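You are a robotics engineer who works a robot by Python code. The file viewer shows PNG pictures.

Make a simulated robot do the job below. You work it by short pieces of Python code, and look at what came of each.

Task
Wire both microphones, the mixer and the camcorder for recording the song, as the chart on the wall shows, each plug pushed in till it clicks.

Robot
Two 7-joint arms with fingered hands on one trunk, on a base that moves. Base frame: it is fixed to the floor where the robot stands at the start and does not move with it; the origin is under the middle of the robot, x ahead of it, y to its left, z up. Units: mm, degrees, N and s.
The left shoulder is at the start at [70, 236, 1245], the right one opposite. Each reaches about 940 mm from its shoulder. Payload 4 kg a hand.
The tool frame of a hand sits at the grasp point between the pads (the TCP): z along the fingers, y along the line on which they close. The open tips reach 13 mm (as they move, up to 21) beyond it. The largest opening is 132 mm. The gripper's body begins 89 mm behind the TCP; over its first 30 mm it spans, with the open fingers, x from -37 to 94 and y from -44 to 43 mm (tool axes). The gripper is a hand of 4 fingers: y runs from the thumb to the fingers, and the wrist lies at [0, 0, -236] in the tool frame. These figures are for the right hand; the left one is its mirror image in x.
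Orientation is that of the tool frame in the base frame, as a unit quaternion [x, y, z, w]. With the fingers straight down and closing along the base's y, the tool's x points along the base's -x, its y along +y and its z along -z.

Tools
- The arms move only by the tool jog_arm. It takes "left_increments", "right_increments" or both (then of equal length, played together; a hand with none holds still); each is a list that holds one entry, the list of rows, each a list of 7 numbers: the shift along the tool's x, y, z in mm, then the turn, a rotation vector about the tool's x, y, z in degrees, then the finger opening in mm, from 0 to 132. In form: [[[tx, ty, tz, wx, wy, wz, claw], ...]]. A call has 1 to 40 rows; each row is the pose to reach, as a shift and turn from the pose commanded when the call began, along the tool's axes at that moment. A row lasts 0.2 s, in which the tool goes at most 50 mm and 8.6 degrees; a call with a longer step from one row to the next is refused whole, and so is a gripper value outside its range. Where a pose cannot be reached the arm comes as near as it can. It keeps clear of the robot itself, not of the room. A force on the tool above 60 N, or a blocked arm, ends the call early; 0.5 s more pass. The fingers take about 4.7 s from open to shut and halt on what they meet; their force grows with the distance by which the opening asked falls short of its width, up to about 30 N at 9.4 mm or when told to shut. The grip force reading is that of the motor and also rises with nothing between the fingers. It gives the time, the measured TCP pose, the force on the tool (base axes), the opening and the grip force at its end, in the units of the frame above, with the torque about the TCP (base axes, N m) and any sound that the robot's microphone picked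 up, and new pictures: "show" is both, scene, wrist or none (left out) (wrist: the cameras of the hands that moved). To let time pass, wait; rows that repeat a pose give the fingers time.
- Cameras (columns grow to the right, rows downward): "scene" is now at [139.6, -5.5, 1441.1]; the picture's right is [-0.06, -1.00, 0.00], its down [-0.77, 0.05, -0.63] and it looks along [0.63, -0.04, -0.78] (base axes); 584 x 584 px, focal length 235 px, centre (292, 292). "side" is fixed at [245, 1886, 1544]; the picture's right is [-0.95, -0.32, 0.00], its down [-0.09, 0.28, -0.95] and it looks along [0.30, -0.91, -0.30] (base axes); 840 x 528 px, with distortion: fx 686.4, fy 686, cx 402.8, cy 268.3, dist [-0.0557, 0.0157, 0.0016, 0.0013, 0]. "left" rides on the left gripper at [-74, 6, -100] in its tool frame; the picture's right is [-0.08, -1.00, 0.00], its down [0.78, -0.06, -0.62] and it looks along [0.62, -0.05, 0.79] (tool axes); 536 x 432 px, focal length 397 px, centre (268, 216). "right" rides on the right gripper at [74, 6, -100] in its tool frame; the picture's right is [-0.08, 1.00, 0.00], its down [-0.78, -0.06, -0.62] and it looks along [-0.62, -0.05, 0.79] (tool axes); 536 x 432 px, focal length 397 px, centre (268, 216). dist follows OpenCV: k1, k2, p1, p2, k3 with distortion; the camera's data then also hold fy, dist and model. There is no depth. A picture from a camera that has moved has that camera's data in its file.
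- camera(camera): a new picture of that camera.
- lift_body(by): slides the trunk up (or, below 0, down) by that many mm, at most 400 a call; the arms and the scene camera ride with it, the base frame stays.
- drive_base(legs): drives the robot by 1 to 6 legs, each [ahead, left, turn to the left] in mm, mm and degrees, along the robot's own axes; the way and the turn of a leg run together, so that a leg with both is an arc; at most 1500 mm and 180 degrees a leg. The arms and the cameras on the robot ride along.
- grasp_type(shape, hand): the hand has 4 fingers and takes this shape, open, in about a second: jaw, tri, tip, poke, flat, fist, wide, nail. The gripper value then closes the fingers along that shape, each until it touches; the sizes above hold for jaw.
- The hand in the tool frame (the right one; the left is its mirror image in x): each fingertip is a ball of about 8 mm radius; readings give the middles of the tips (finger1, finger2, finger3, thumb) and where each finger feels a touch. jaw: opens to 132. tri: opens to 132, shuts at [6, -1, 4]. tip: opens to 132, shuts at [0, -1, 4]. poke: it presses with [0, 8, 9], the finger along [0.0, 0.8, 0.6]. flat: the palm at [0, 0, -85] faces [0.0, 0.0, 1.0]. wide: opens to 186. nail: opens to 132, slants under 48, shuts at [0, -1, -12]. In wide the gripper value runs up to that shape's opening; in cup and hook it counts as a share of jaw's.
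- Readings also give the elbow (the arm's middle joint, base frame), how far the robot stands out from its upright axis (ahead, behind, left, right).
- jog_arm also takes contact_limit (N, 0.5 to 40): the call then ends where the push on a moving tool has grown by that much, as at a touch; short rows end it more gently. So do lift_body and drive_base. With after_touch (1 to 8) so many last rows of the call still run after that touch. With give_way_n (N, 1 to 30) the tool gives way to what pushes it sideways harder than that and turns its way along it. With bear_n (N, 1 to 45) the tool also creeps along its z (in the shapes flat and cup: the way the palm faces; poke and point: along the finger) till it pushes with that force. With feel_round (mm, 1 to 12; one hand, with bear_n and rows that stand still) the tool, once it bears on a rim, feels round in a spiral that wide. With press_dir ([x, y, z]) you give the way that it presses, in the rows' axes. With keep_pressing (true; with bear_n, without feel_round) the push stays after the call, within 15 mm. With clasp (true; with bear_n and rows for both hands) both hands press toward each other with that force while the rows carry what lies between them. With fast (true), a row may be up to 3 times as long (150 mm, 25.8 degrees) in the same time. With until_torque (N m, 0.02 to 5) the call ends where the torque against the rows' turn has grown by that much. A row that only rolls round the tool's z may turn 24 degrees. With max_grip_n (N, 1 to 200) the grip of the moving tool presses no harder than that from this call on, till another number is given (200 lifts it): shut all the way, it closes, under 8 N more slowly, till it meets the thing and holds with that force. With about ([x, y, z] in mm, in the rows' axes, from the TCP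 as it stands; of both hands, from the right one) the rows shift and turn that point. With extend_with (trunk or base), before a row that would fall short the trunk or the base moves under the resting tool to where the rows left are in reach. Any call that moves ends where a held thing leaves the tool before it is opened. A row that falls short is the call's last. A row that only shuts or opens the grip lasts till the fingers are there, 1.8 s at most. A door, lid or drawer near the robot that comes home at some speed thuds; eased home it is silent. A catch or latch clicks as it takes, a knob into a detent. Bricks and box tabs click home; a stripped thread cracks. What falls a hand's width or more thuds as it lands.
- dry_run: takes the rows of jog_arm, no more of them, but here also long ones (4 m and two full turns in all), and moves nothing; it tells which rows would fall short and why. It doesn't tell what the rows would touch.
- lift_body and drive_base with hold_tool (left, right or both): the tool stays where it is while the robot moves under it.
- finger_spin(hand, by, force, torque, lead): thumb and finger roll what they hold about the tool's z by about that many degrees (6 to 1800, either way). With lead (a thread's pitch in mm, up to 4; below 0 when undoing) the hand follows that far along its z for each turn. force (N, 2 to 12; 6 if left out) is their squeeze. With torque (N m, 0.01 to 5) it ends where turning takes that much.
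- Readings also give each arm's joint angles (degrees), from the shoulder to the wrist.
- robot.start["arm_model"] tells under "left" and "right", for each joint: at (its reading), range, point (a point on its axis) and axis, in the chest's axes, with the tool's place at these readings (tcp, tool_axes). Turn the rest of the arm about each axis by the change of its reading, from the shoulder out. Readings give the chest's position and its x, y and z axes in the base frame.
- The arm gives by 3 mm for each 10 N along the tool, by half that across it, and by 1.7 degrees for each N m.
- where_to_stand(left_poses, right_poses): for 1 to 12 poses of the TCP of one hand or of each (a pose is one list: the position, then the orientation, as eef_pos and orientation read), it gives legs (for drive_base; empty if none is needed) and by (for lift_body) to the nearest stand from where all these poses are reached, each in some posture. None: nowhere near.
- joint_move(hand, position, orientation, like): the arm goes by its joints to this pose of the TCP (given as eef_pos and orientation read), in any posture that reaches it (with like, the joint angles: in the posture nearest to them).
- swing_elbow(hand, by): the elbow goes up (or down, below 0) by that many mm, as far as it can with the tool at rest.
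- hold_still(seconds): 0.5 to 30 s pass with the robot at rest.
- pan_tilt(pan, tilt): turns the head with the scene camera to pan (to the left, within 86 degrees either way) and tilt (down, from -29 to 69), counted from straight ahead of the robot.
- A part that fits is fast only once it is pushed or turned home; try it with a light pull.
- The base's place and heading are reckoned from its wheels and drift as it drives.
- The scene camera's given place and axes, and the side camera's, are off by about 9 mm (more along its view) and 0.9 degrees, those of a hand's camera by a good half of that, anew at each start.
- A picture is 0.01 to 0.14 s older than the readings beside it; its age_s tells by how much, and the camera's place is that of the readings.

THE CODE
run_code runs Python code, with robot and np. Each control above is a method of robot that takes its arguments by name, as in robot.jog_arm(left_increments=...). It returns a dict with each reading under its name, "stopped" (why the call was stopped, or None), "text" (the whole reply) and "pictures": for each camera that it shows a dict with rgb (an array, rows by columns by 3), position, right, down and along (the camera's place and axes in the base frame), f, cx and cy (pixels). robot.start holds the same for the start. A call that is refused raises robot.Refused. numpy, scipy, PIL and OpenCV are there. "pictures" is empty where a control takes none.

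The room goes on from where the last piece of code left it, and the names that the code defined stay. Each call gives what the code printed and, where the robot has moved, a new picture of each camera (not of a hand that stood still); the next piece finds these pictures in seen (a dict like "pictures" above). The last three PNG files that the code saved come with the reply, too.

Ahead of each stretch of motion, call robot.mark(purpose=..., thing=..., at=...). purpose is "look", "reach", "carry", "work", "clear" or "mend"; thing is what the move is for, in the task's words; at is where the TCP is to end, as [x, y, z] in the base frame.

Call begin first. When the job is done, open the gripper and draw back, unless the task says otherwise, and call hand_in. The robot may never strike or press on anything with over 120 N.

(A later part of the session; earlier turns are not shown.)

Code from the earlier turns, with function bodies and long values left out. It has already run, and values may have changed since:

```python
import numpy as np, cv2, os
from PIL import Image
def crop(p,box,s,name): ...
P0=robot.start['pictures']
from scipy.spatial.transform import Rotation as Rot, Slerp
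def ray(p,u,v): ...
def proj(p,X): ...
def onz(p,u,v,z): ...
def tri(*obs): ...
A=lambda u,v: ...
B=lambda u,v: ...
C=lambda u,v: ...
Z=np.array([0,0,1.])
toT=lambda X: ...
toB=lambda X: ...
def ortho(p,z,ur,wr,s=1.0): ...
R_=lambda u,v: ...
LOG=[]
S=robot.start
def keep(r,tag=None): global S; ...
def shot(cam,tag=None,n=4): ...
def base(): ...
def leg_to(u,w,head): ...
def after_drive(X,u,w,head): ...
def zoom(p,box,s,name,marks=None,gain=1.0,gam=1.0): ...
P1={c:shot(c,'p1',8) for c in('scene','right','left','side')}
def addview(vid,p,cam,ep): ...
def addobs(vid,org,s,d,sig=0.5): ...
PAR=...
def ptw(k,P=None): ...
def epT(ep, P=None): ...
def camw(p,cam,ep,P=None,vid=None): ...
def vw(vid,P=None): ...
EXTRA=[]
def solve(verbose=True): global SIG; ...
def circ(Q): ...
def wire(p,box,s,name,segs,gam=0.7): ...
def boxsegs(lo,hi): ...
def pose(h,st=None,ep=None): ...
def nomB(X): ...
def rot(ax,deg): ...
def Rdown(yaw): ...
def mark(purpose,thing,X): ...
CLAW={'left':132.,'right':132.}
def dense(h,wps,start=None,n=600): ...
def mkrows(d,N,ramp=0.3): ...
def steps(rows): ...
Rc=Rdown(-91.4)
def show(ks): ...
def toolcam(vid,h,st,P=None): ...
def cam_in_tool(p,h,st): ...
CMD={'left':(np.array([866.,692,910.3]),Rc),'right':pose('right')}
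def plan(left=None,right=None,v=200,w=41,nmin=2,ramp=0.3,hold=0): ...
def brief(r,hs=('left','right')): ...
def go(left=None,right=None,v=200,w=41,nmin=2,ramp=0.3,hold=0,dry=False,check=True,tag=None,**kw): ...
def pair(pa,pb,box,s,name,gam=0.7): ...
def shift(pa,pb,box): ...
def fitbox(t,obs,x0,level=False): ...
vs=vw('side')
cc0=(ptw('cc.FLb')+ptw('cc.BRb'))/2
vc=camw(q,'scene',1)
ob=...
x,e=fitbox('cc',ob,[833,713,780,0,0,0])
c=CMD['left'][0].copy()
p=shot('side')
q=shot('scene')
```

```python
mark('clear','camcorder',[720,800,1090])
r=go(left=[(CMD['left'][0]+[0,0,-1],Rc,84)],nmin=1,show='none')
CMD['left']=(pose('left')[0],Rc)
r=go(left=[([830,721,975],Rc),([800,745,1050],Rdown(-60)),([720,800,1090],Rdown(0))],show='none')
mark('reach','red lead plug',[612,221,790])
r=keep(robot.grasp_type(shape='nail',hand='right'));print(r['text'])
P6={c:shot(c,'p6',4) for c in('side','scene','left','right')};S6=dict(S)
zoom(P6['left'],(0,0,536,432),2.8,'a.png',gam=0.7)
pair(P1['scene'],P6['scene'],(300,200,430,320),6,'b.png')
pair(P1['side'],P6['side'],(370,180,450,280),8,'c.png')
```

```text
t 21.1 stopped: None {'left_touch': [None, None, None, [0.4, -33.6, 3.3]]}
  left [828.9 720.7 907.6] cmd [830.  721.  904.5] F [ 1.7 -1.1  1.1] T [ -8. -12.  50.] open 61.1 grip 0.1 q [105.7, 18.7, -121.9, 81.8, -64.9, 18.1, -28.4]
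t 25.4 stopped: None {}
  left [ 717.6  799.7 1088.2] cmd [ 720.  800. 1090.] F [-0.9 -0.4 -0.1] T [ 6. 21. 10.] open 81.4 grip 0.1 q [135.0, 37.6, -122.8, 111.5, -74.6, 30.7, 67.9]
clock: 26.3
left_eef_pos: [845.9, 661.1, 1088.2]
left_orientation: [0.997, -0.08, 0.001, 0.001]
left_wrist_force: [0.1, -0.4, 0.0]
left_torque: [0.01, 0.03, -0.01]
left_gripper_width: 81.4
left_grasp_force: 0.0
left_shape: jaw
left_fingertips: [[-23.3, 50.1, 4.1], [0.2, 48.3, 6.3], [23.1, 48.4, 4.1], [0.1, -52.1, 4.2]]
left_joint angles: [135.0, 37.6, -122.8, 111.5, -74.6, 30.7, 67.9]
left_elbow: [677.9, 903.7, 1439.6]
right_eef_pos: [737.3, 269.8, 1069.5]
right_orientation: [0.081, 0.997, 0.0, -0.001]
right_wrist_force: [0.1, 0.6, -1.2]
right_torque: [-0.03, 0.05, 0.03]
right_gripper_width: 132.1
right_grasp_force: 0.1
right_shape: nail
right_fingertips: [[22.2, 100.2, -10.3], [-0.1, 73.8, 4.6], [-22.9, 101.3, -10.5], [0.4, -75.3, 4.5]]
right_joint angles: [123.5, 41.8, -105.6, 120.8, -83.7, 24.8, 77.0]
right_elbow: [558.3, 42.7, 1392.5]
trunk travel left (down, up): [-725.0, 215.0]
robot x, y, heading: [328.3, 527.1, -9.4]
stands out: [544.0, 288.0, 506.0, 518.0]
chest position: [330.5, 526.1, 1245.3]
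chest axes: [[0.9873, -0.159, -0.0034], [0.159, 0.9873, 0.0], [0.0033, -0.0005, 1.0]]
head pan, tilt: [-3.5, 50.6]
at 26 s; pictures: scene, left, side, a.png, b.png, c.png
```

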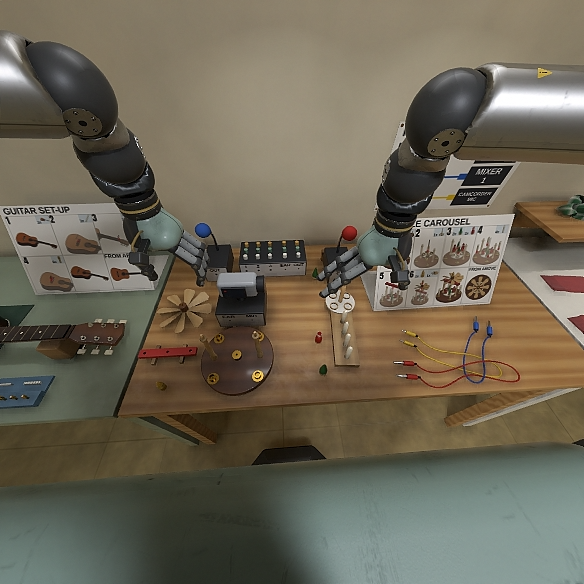

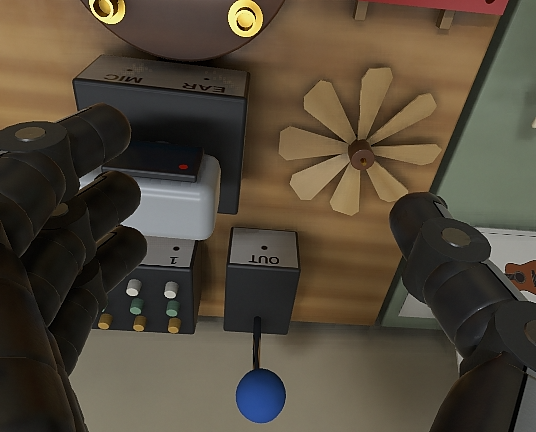

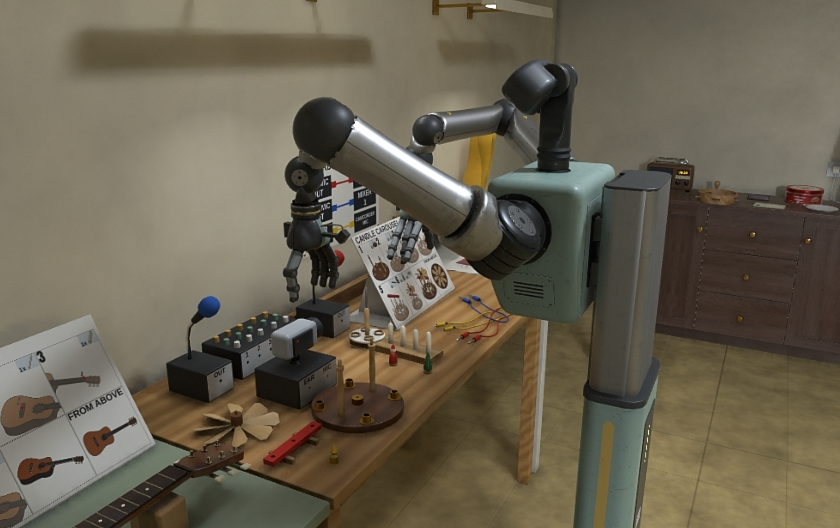

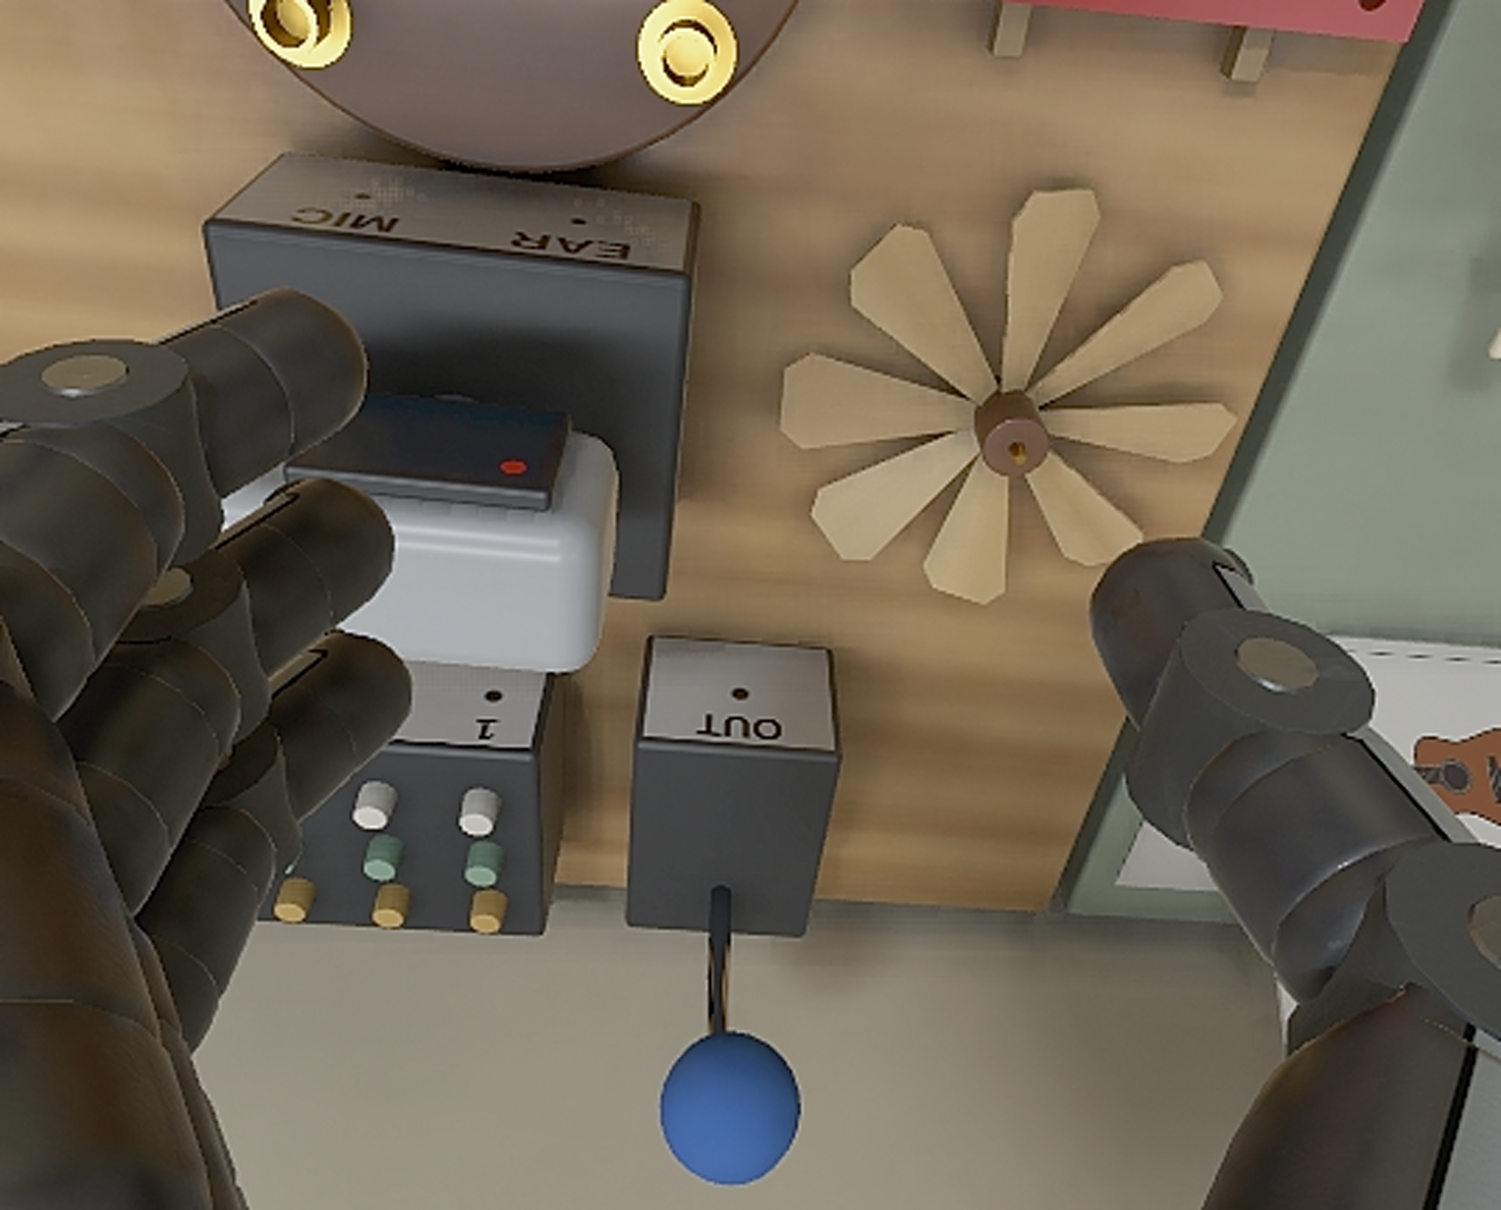

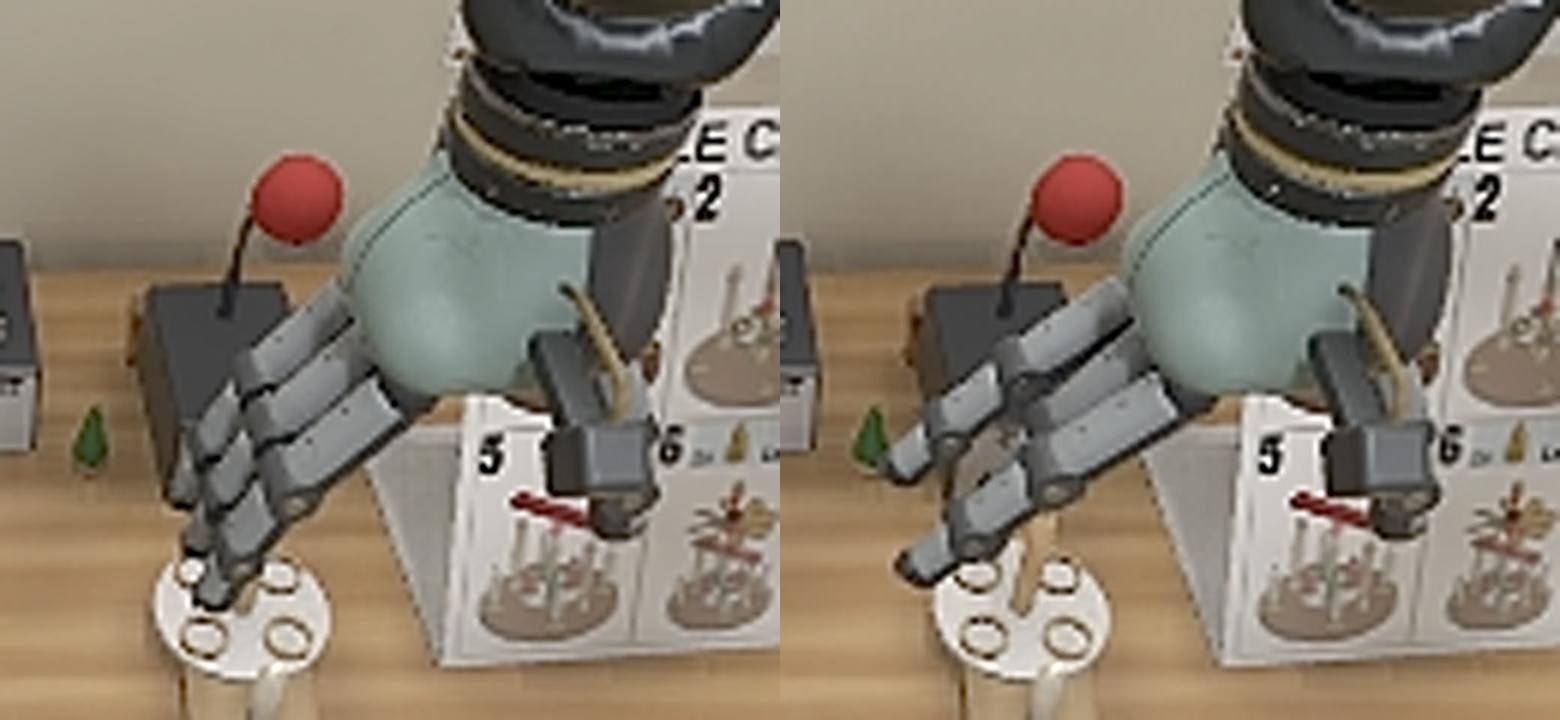

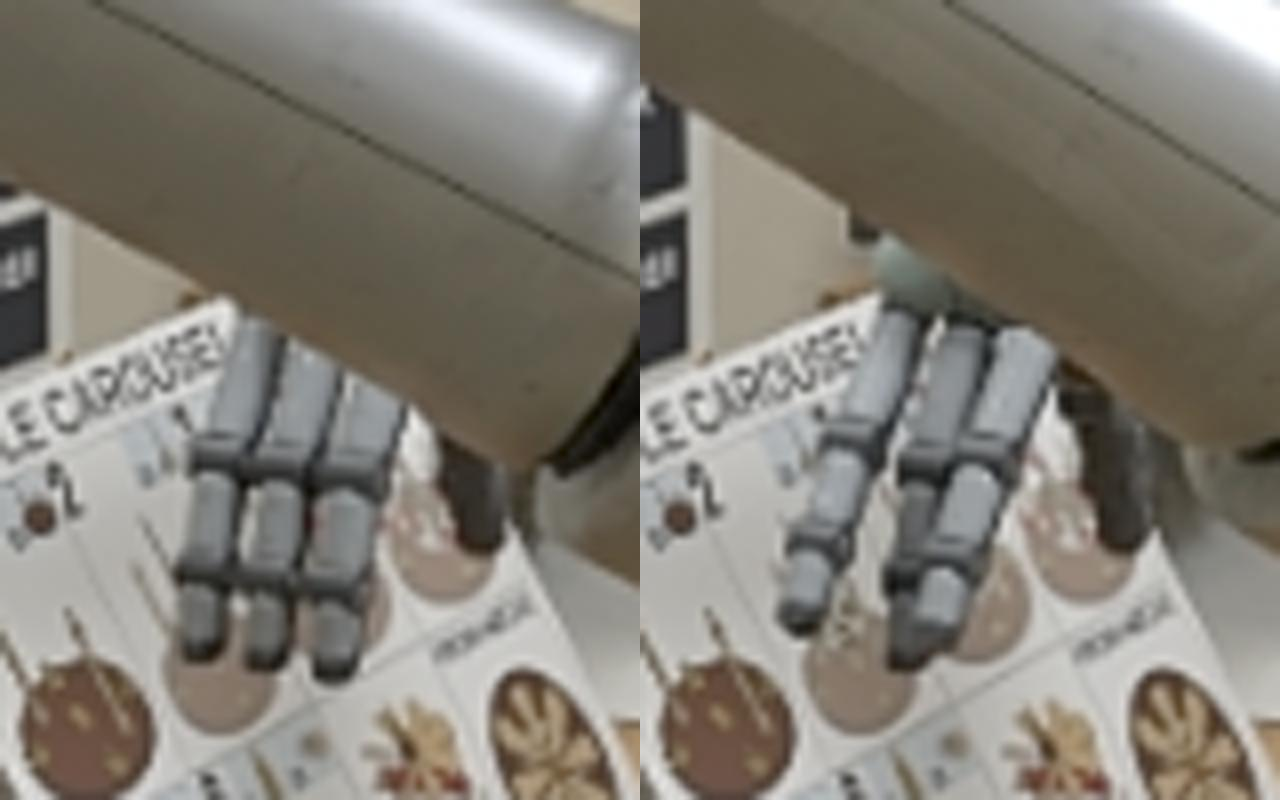

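```python
addview('left6',P6['left'],'left',1); addview('side6',P6['side'],'side',0)
addobs('left6',(0,0),2.8,{'mx.s1':(493.5,696),'bm.s':(740,693.5),'bm.FRb':(647,635),'bm.FLb':(834,647),'bm.FRt':(634,741),'bm.FLt':(842,756),'bm.BRt':(626,926),'bm.BLt':(805,938),'mx.FLt':(538,754),'mx.BLt':(545,936),'blueball':(730.5,1109),'kw2':(371,818),'ko1':(486,923),'ko2':(387,918),'ko3':(290,911),
 'cc2.FRb':(284,153),'cc2.FLb':(701,201),'cc2.FRt':(200,224),'cc2.FLt':(691,277),'cc2.BLt':(665,601),'cc2.sMIC':(363,196),'cc2.sEAR':(578,221.5)})
addobs('side6',(240-130,320),6,{'cc2.sEAR':(1197,407),'cc2.sMIC':(1304,335),'cc2.FLt':(1130,367),'cc2.BLt':(870,293),'cc2.FRt':(1355,223)},1.0)
solve();show(['zt','hs','H','bm','mx','cc','cc2','rm','m:left','m:right','o:mxs1','o:mxs3','ep1'])
ctr=lambda b:(ptw(b+'.FLb')+ptw(b+'.BRb'))/2
print('camcorder shift',ctr('cc2')-ctr('cc'))
zt=PAR['zt'][0]
Image.fromarray(ortho({**camw(P6['scene'],'scene',1),**{k:toB(camw(P6['scene'],'scene',1)[k]) for k in('position','right','down','along')}},zt+4,(500,800),(-140,320),3.2)).save('a.png')
print(ptw('rB.mid'))
CMD['right']=pose('right');CMD['left']=pose('left')
g=ptw('rB.mid')
go(right=[([625,250,960],Rdown(-105),28),([g[0],g[1]-3,zt+50],Rdown(-93),28)],dry=True);
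```

```text
scene0 rms 0.54 [('cc.sMIC', array([ 2.6, -0.8]))]
scene1 rms 0.27 []
right0 rms 0.08 []
right1 rms 0.20 []
left1 rms 0.14 []
side rms 0.31 [('signBL', array([1.9, 0.1]))]
left2 rms 0.78 [('mx.FLb', array([-0.2, -3.8])), ('mx.FRb', array([-0.7,  1.6])), ('cc.BRt', array([-2. , -0.1]))]
left6 rms 0.35 []
side6 rms 0.25 []
zt [777.81] [3.2]
hs [37.56] [0.4]
H [71.9] [0.4]
bm [976.65, 820.38, -0.19] [2.6 2.6 0.3]
mx [988.43, 609.99, 0.22] [2.3 2.2 0.2]
cc [804.14, 685.97, -1.47] [2.  2.1 0.3]
cc2 [770.04, 714.85, -1.24] [2.1 2.2 0.2]
rm [935.75, 363.73, 0.4] [2.  1.9 0.3]
m:left [2.71, -7.28, -1.33, 0.13, -0.04, -0.44] [0.9 1.9 2.3 0.1 0.1 0.2]
m:right [-2.73, 4.88, 0.89, 0.18, -0.35, 0.25] [1.7 2.3 2.4 0.1 0.2 0.2]
o:mxs1 [100.41] [0.6]
o:mxs3 [9.87] [0.5]
ep1 [-0.31, -1.51, -0.66] [1.9 2.1 0.1]
camcorder shift [-34.1  29.1   0. ]
[612.5 222.7 784.3]
['every row is in reach']
at 26 s; pictures: scene, side, a.png
```

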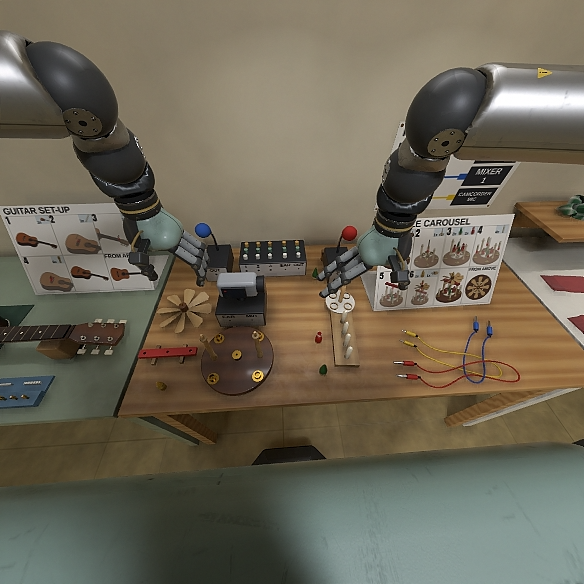

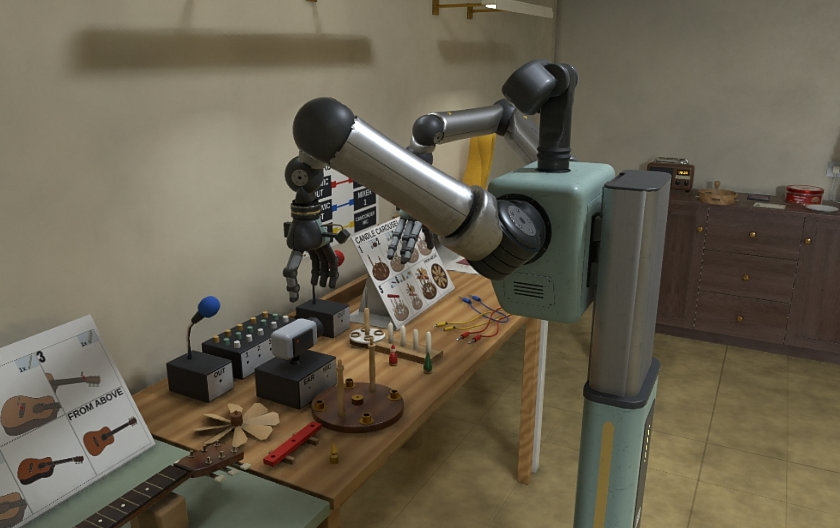

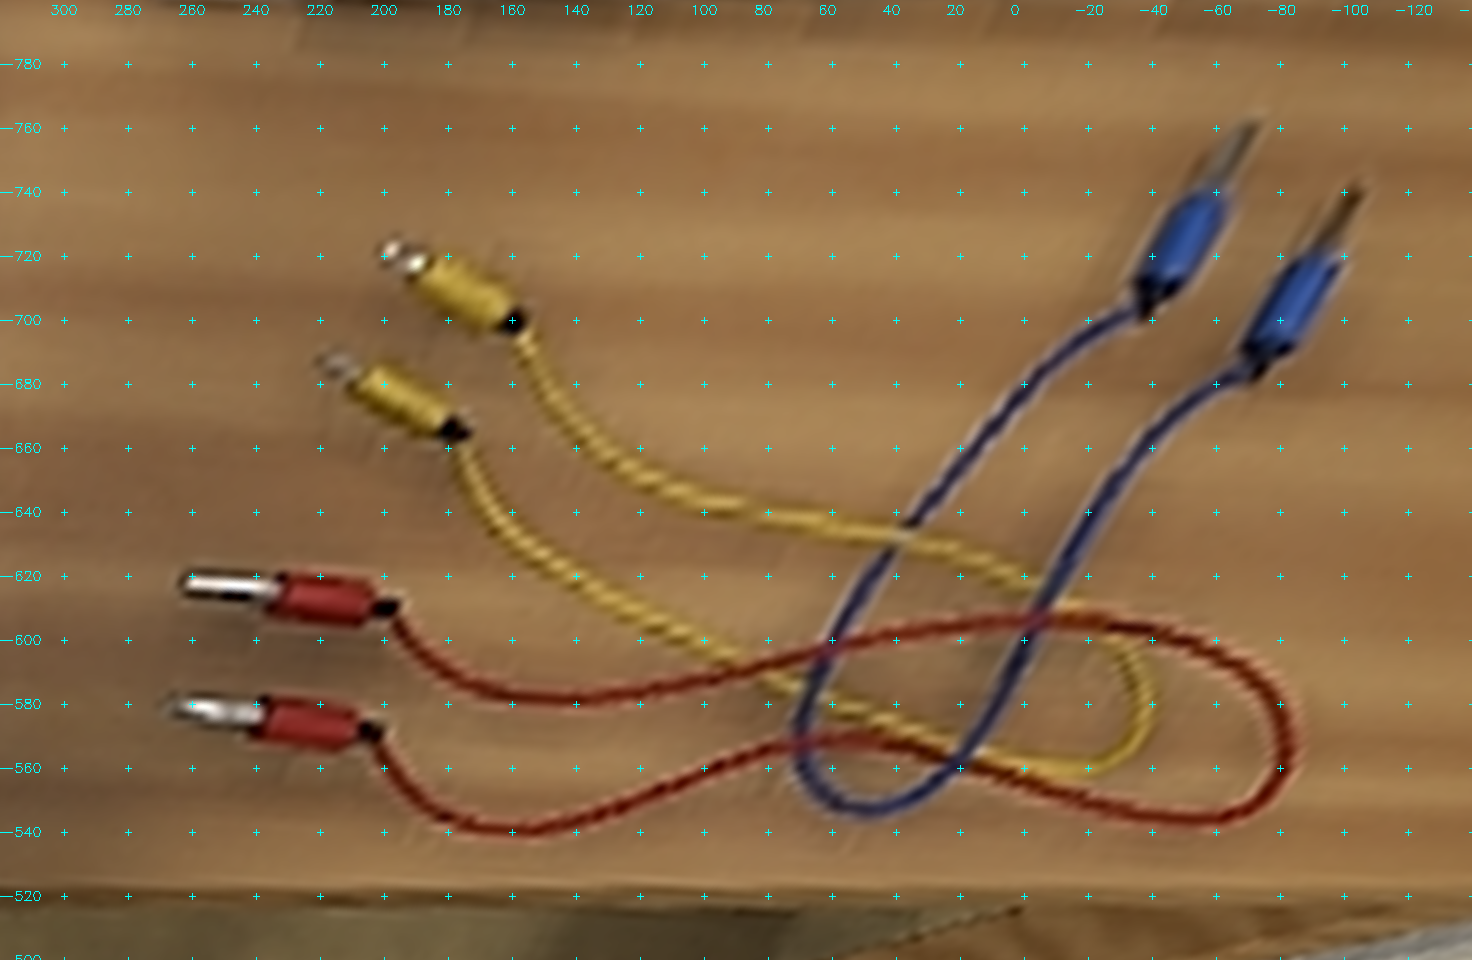

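```python
mark('reach','red lead plug',[612,219,zt+3])
r=go(right=[([625,250,960],Rdown(-105),28),([612.5,219,zt+50],Rdown(-96),28)],show='none');print(r['right_fingertips'])
P7={c:shot(c,'p7',4) for c in('side','scene','right')};S7=dict(S)
zoom(P7['right'],(0,0,536,432),2.8,'a.png',gam=0.7)
zoom(P7['side'],(410,240,530,370),8,'b.png',gam=0.7)
zoom(P7['scene'],(370,300,560,430),7,'c.png',gam=0.7)
```

```text
t 30.7 stopped: None {}
  right [613.4 217.2 828.2] cmd [612.5 219.  827.8] F [0.3 0.8 0.1] T [20.  4. 20.] open 28.8 grip 0.0 q [101.5, 72.3, -124.6, 122.5, -67.6, -9.6, -36.4]
[[22.2, 100.2, -10.3], [-0.9, 23.0, -10.9], [-22.9, 101.3, -10.5], [-0.5, -24.0, -12.8]]
at 31 s; pictures: scene, right, side, a.png, b.png, c.png
```

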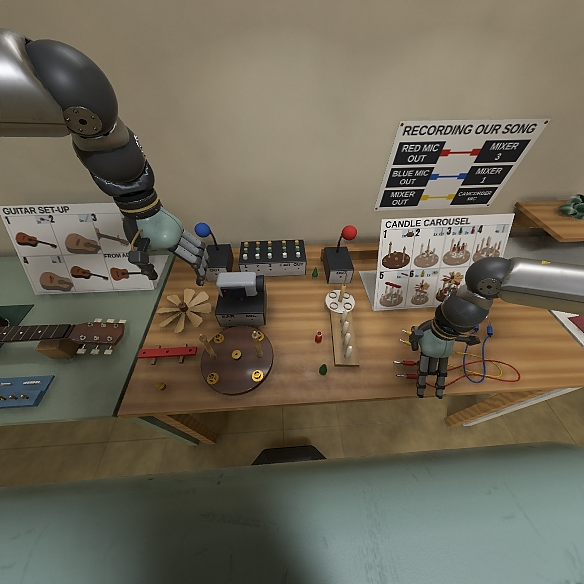

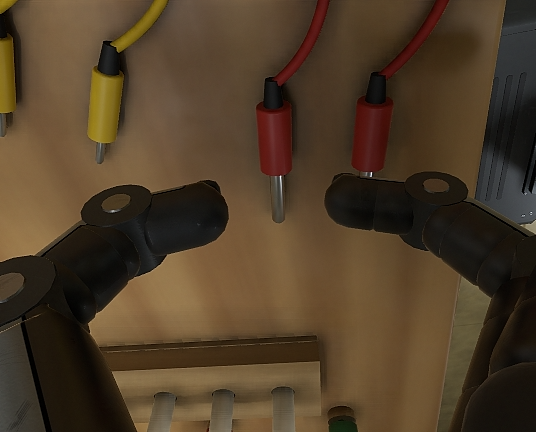

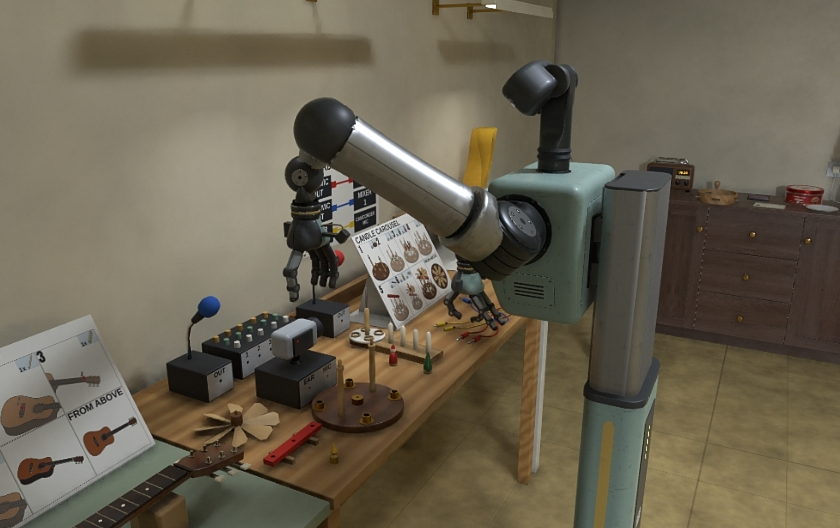

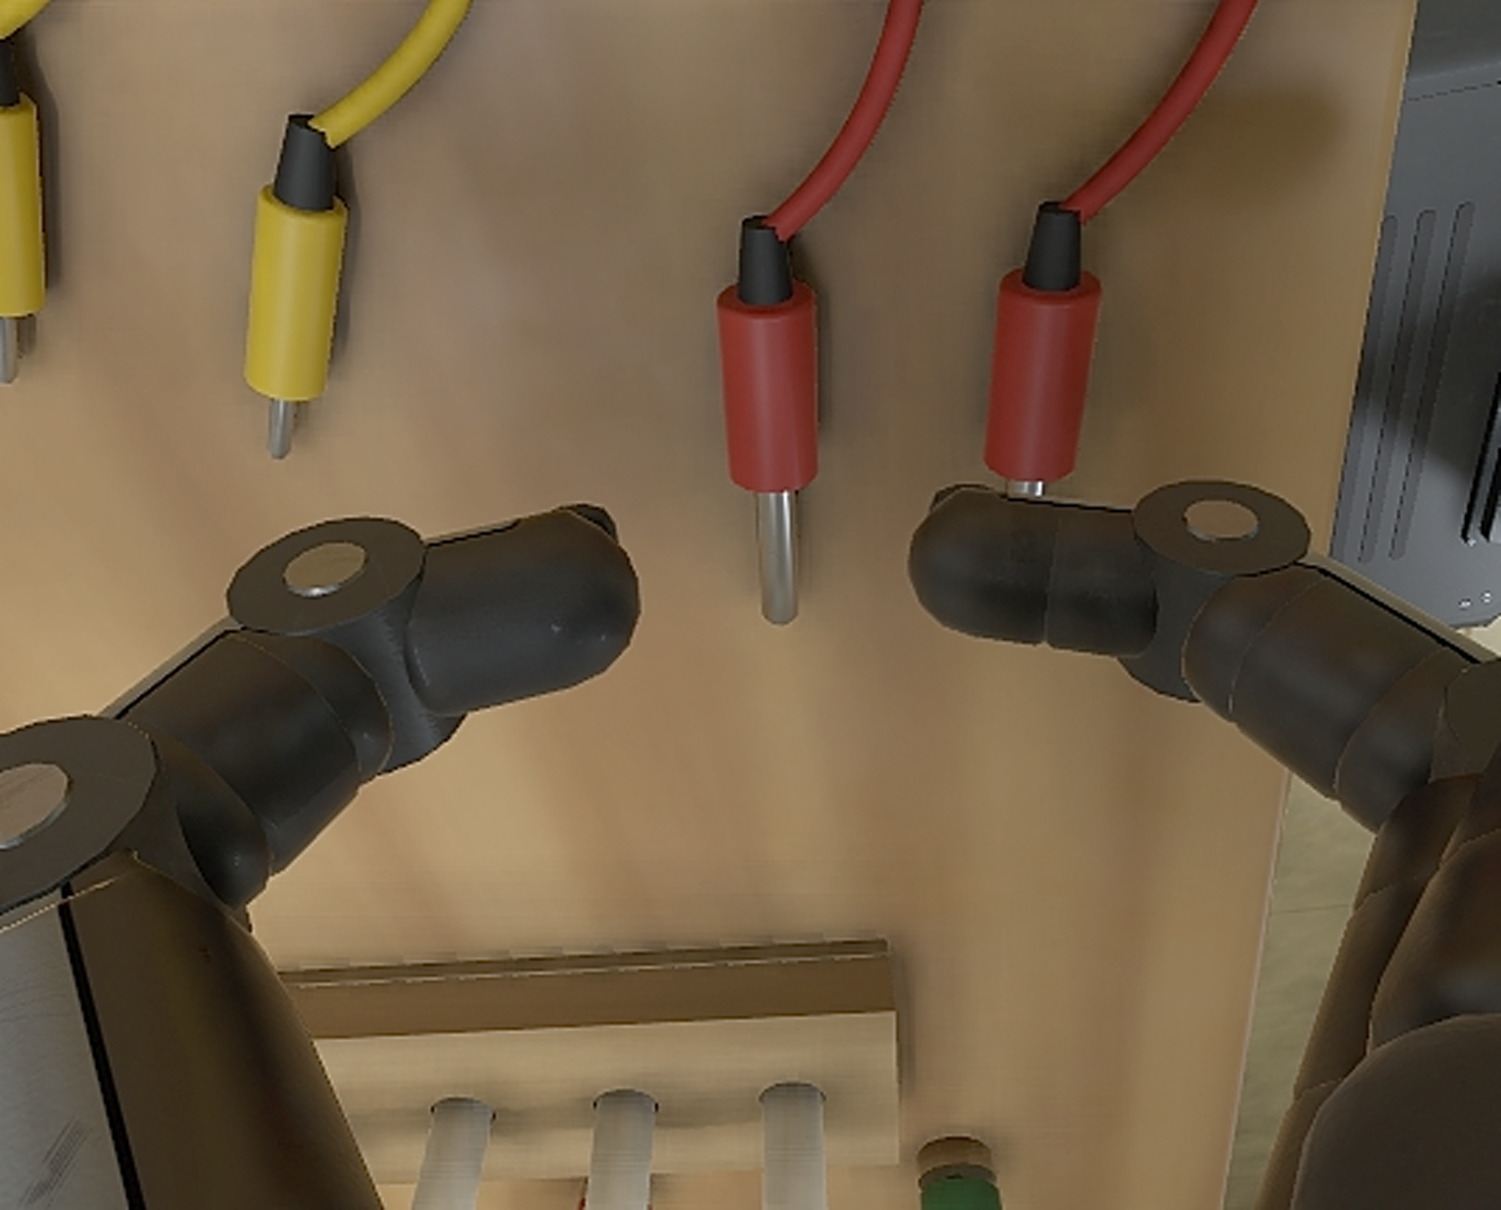

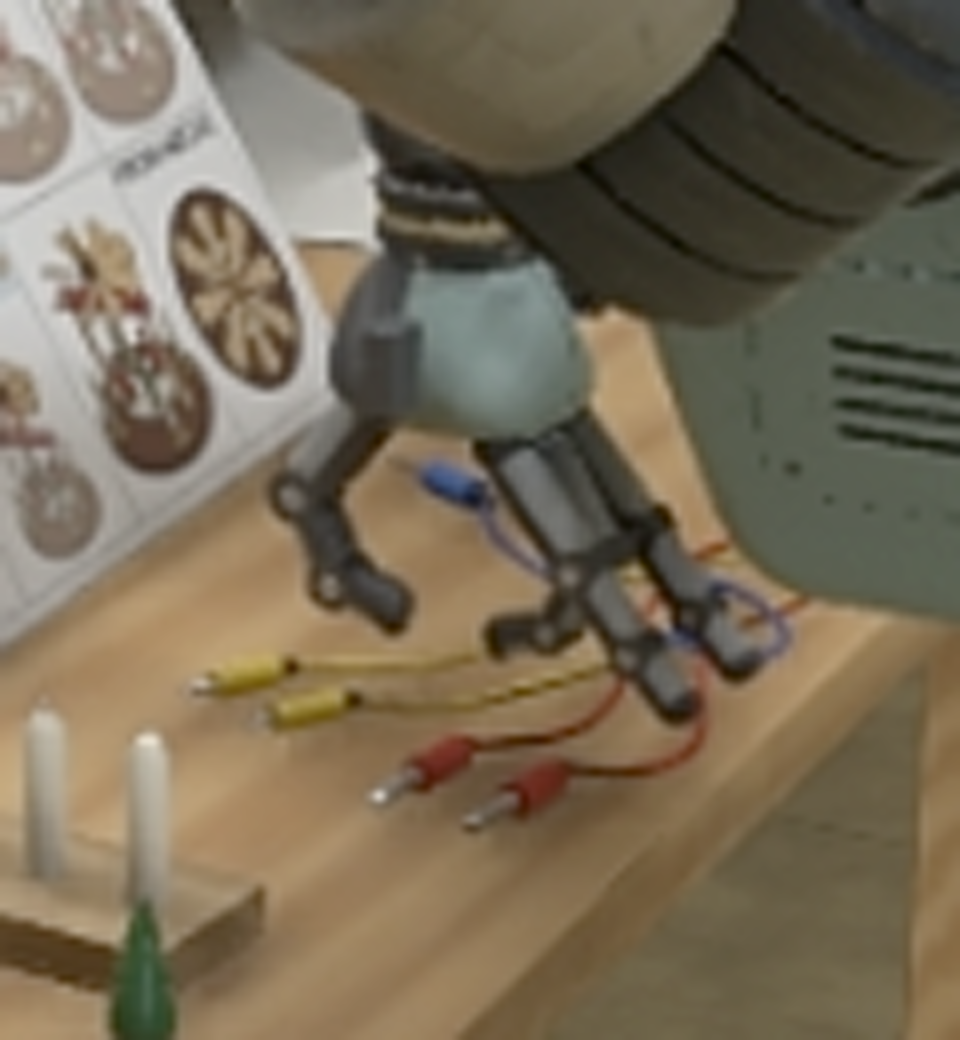

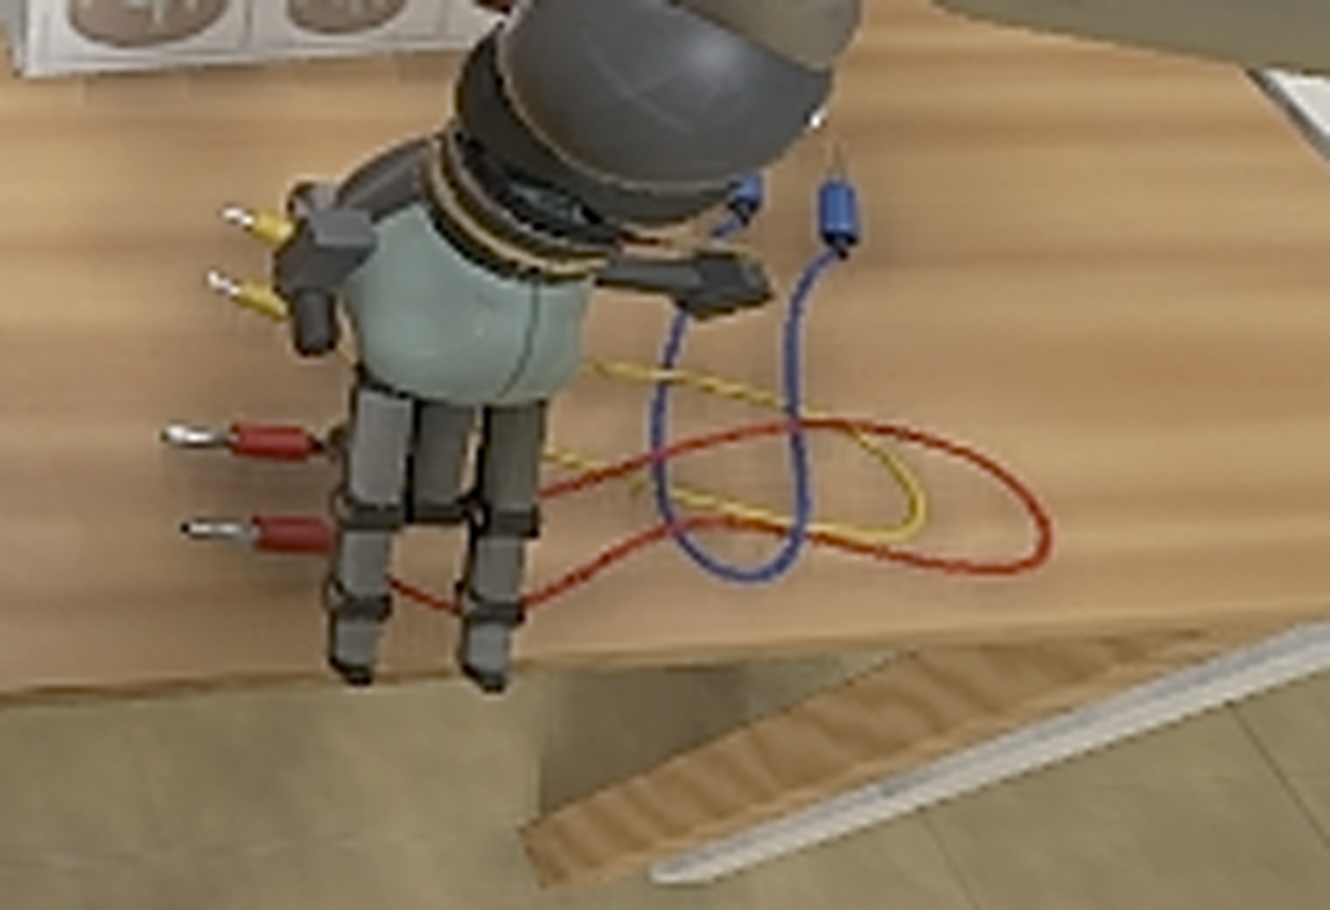

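```python
addview('right7',P7['right'],'right',1)
CT={'right':cam_in_tool(P0['right'],'right',robot.start),'left':cam_in_tool(P0['left'],'left',robot.start)}
for h in CT:
    L=[cam_in_tool(p,h,st) for t,c,p,st in LOG if c==h]
    print(h,np.array([l[0] for l in L]).round(1).tolist())
    CT[h]=(np.median([l[0] for l in L],0),Rot.from_matrix([l[1] for l in L]).mean().as_matrix());print(CT[h][0],CT[h][1].round(4).tolist())
def tcam(h,P=None):
    P=P or PAR;o,R=CT[h];m=P['m:'+h];o=o+R@m[:3];R=R@Rot.from_rotvec(m[3:],degrees=True).as_matrix()
    return dict(position=o,right=R[:,0],down=R[:,1],along=R[:,2],f=397.1,cx=268.,cy=216.)
TOBS=[('right',[-0.5,23.0,-11.2],np.array([983,567])/2.8),('right',[-0.3,-24,-12.5],np.array([558,598])/2.8),
      ('left',[-23,54.2,4.7],np.array([228,322])/2.5),('left',[0,54.3,4.7],np.array([260,484])/2.5),('left',[23.2,54.2,4.8],np.array([287,613])/2.5),('left',[0,-55.2,3.4],np.array([1066,550])/2.5)]
for h,X,q in TOBS: print(h,proj(tcam(h),X)-q)
EXTRA.append(lambda P:np.concatenate([(proj(tcam(h,P),X)-q)/2.0 for h,X,q in TOBS]))
addobs('right7',(0,0),2.8,{'rB.mid':(770.5,392),'rA.mid':(1040,381),'yb.mid':(294,300)},1.5)
solve();show(['zt','hs','H','bm','mx','cc2','rm','m:left','m:right','m:scene','ep1','p:rB.mid','p:rA.mid'])
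for h,X,q in TOBS: print(h,proj(tcam(h),X)-q)
```

```text
right [[73.1, 5.3, -100.7], [74.6, 5.3, -99.9], [74.6, 5.3, -99.9], [74.4, 4.9, -99.5], [74.4, 4.7, -100.2], [75.0, 6.1, -99.6]]
[ 74.5   5.3 -99.9] [[-0.0763, -0.785, -0.6148], [0.9971, -0.0601, -0.0469], [-0.0001, -0.6166, 0.7873]]
left [[-74.6, 6.0, -100.7], [-73.9, 6.3, -100.4], [-73.9, 6.3, -100.4], [-75.0, 6.3, -99.7], [-74.5, 7.1, -100.3], [-72.7, 6.3, -100.8], [-72.8, 5.4, -101.1], [-72.8, 5.4, -101.1], [-73.3, 5.0, -100.5], [-73.3, 5.0, -100.5], [-72.7, 4.8, -99.6]]
[ -73.3    6.  -100.5] [[-0.0778, 0.7851, 0.6144], [-0.997, -0.0616, -0.0475], [0.0006, -0.6162, 0.7876]]
right [10.1  8.4]
right [-0.4 10.1]
left [-14.5  12.8]
left [-12.4  12.8]
left [-10.5  13.2]
left [ 1.3 12.1]
scene0 rms 0.55 [('cc.sMIC', array([ 2.6, -0.8]))]
scene1 rms 0.27 []
right0 rms 0.09 []
right1 rms 0.22 []
left1 rms 0.17 []
side rms 0.32 [('signBL', array([1.8, 0.1]))]
left2 rms 0.74 [('mx.FLb', array([-0.3, -3.4])), ('mx.FRt', array([-0.8, -1.5])), ('cc.BRt', array([-1.6, -0.1]))]
left6 rms 0.36 []
side6 rms 0.30 []
right7 rms 0.43 []
zt [784.05] [0.8]
hs [37.61] [0.4]
H [72.0] [0.4]
bm [975.5, 820.6, -0.12] [2.1 1.8 0.3]
mx [987.29, 610.59, 0.28] [1.7 1.7 0.2]
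cc2 [769.45, 714.52, -1.13] [1.8 1.6 0.2]
rm [934.99, 364.62, 0.47] [1.5 1.6 0.2]
m:left [0.7, -2.84, -6.53, 0.23, 0.19, -0.52] [0.5 0.4 0.7 0.1 0.1 0.1]
m:right [-1.28, 7.71, -3.45, 0.06, -0.41, 0.13] [0.7 0.5 0.9 0.1 0.1 0.1]
m:scene [-0.61, 1.0, -14.02, 0.32, 0.32, 0.1] [1.9 2.3 1.4 0.2 0.1 0.1]
ep1 [-1.0, -1.28, -0.72] [1.5 1.5 0.1]
p:rB.mid [612.27, 222.01, 789.41] [1.4 1.5 1. ]
p:rA.mid [574.01, 225.97, 791.22] [1.5 1.6 1.1]
right [ 2.4 -1.5]
right [-2.2 -0.5]
left [-0.8  1.6]
left [-1.   0.3]
left [-1.   0.3]
left [-0.7 -0.4]
at 31 s; pictures: none, as the robot has not moved
```

```python
zt=PAR['zt'][0];v=vw('right7')
Q=np.array([onz(v,a/2.8,b/2.8,zt+6.5) for a,b in[(780,617),(774.5,468),(766,303),(759,228),(717,303),(816,303),(757,510),(799,510)]]);print(Q,np.linalg.norm(np.diff(Q,axis=0),axis=1))
Qy=np.array([onz(v,a/2.8,b/2.8,zt+5.5) for a,b in[(279,456),(286,383),(303,204),(311,126),(259,200),(347,208)]]);print(Qy,np.linalg.norm(np.diff(Qy,axis=0),axis=1))
def Rplug(h,d,pitch=15,lean=0,camback=True):
    """tool orientation for a plug whose pin points along d; pitch: hand leans back toward the cord; lean: wrist to the plug's left (+)"""
    d=np.array(d,float);d/=np.linalg.norm(d);l=np.cross(Z,d);l/=np.linalg.norm(l);up=np.cross(d,l)
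    x=(-d if (h=='right')==camback else d);z=-up;R=np.stack([x,np.cross(z,x),z],1)
    return rot(d,-lean)@rot(l,-pitch)@R
d=Q[0]-Q[3];d/=np.linalg.norm(d);print(np.degrees(np.arctan2(d[1],d[0])))
Rg=Rplug('right',d,15);print(Rg.round(2).tolist())
TIP=np.array([0,-0.5,4.5])
gp=Q[1]-17*d;print(gp)
```

```text
[[617.9 262.3 790.5]
 [613.8 233.7 790.5]
 [610.5 207.7 790.5]
 [609.6 197.5 790.5]
 [617.  206.5 790.5]
 [603.8 209.  790.5]
 [617.8 240.6 790.5]
 [611.4 241.8 790.5]] [28.9 26.1 10.3 11.8 13.5 34.6  6.5]
[[687.3 218.6 789.5]
 [680.9 207.5 789.5]
 [667.4 183.9 789.5]
 [662.3 175.  789.5]
 [672.8 182.4 789.5]
 [662.  185.4 789.5]] [12.9 27.2 10.2 12.8 11.3]
82.68230148751988
[[-0.12, -0.99, 0.03], [-0.96, 0.13, 0.26], [-0.26, -0.0, -0.97]]
[611.7 216.8 790.5]
at 31 s; pictures: none, as the robot has not moved
```

```python
gp=Q[1]-15.5*d
mark('reach','red lead plug',gp-Rg@TIP)
r=keep(robot.grasp_type(shape='tip',hand='right'));print(r['right_fingertips'],r['right_gripper_width']);CLAW['right']=r['right_gripper_width']
n=int(max(5,(r['right_gripper_width']-22)/28/.2-2))
r=go(right=[(gp-Rg@TIP+[0,0,22],Rg,22)],nmin=n,show='none');print(r['right_fingertips'])
P8={c:shot(c,'p8',4) for c in('side','right')};S8=dict(S)
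zoom(P8['right'],(0,0,536,432),2.8,'a.png',gam=0.7)
zoom(P8['side'],(410,240,530,370),8,'b.png',gam=0.7)
```

```text
[[22.2, 100.2, -10.3], [0.0, 72.3, 5.8], [-22.9, 101.3, -10.5], [0.7, -72.2, 5.2]] 130.3
t 35.2 stopped: None {}
  right [609.5 216.6 817.8] cmd [611.2 217.2 816.9] F [ 0.2 -0.1  0.3] T [14. 33.  0.] open 21.3 grip 0.0 q [98.7, 82.6, -123.9, 117.7, -57.2, 0.8, -50.9]
[[23.1, 101.2, -9.5], [0.4, 19.2, 5.3], [-22.1, 100.8, -9.8], [0.3, -21.6, 4.1]]
at 35 s; pictures: scene, right, side, a.png, b.png
```

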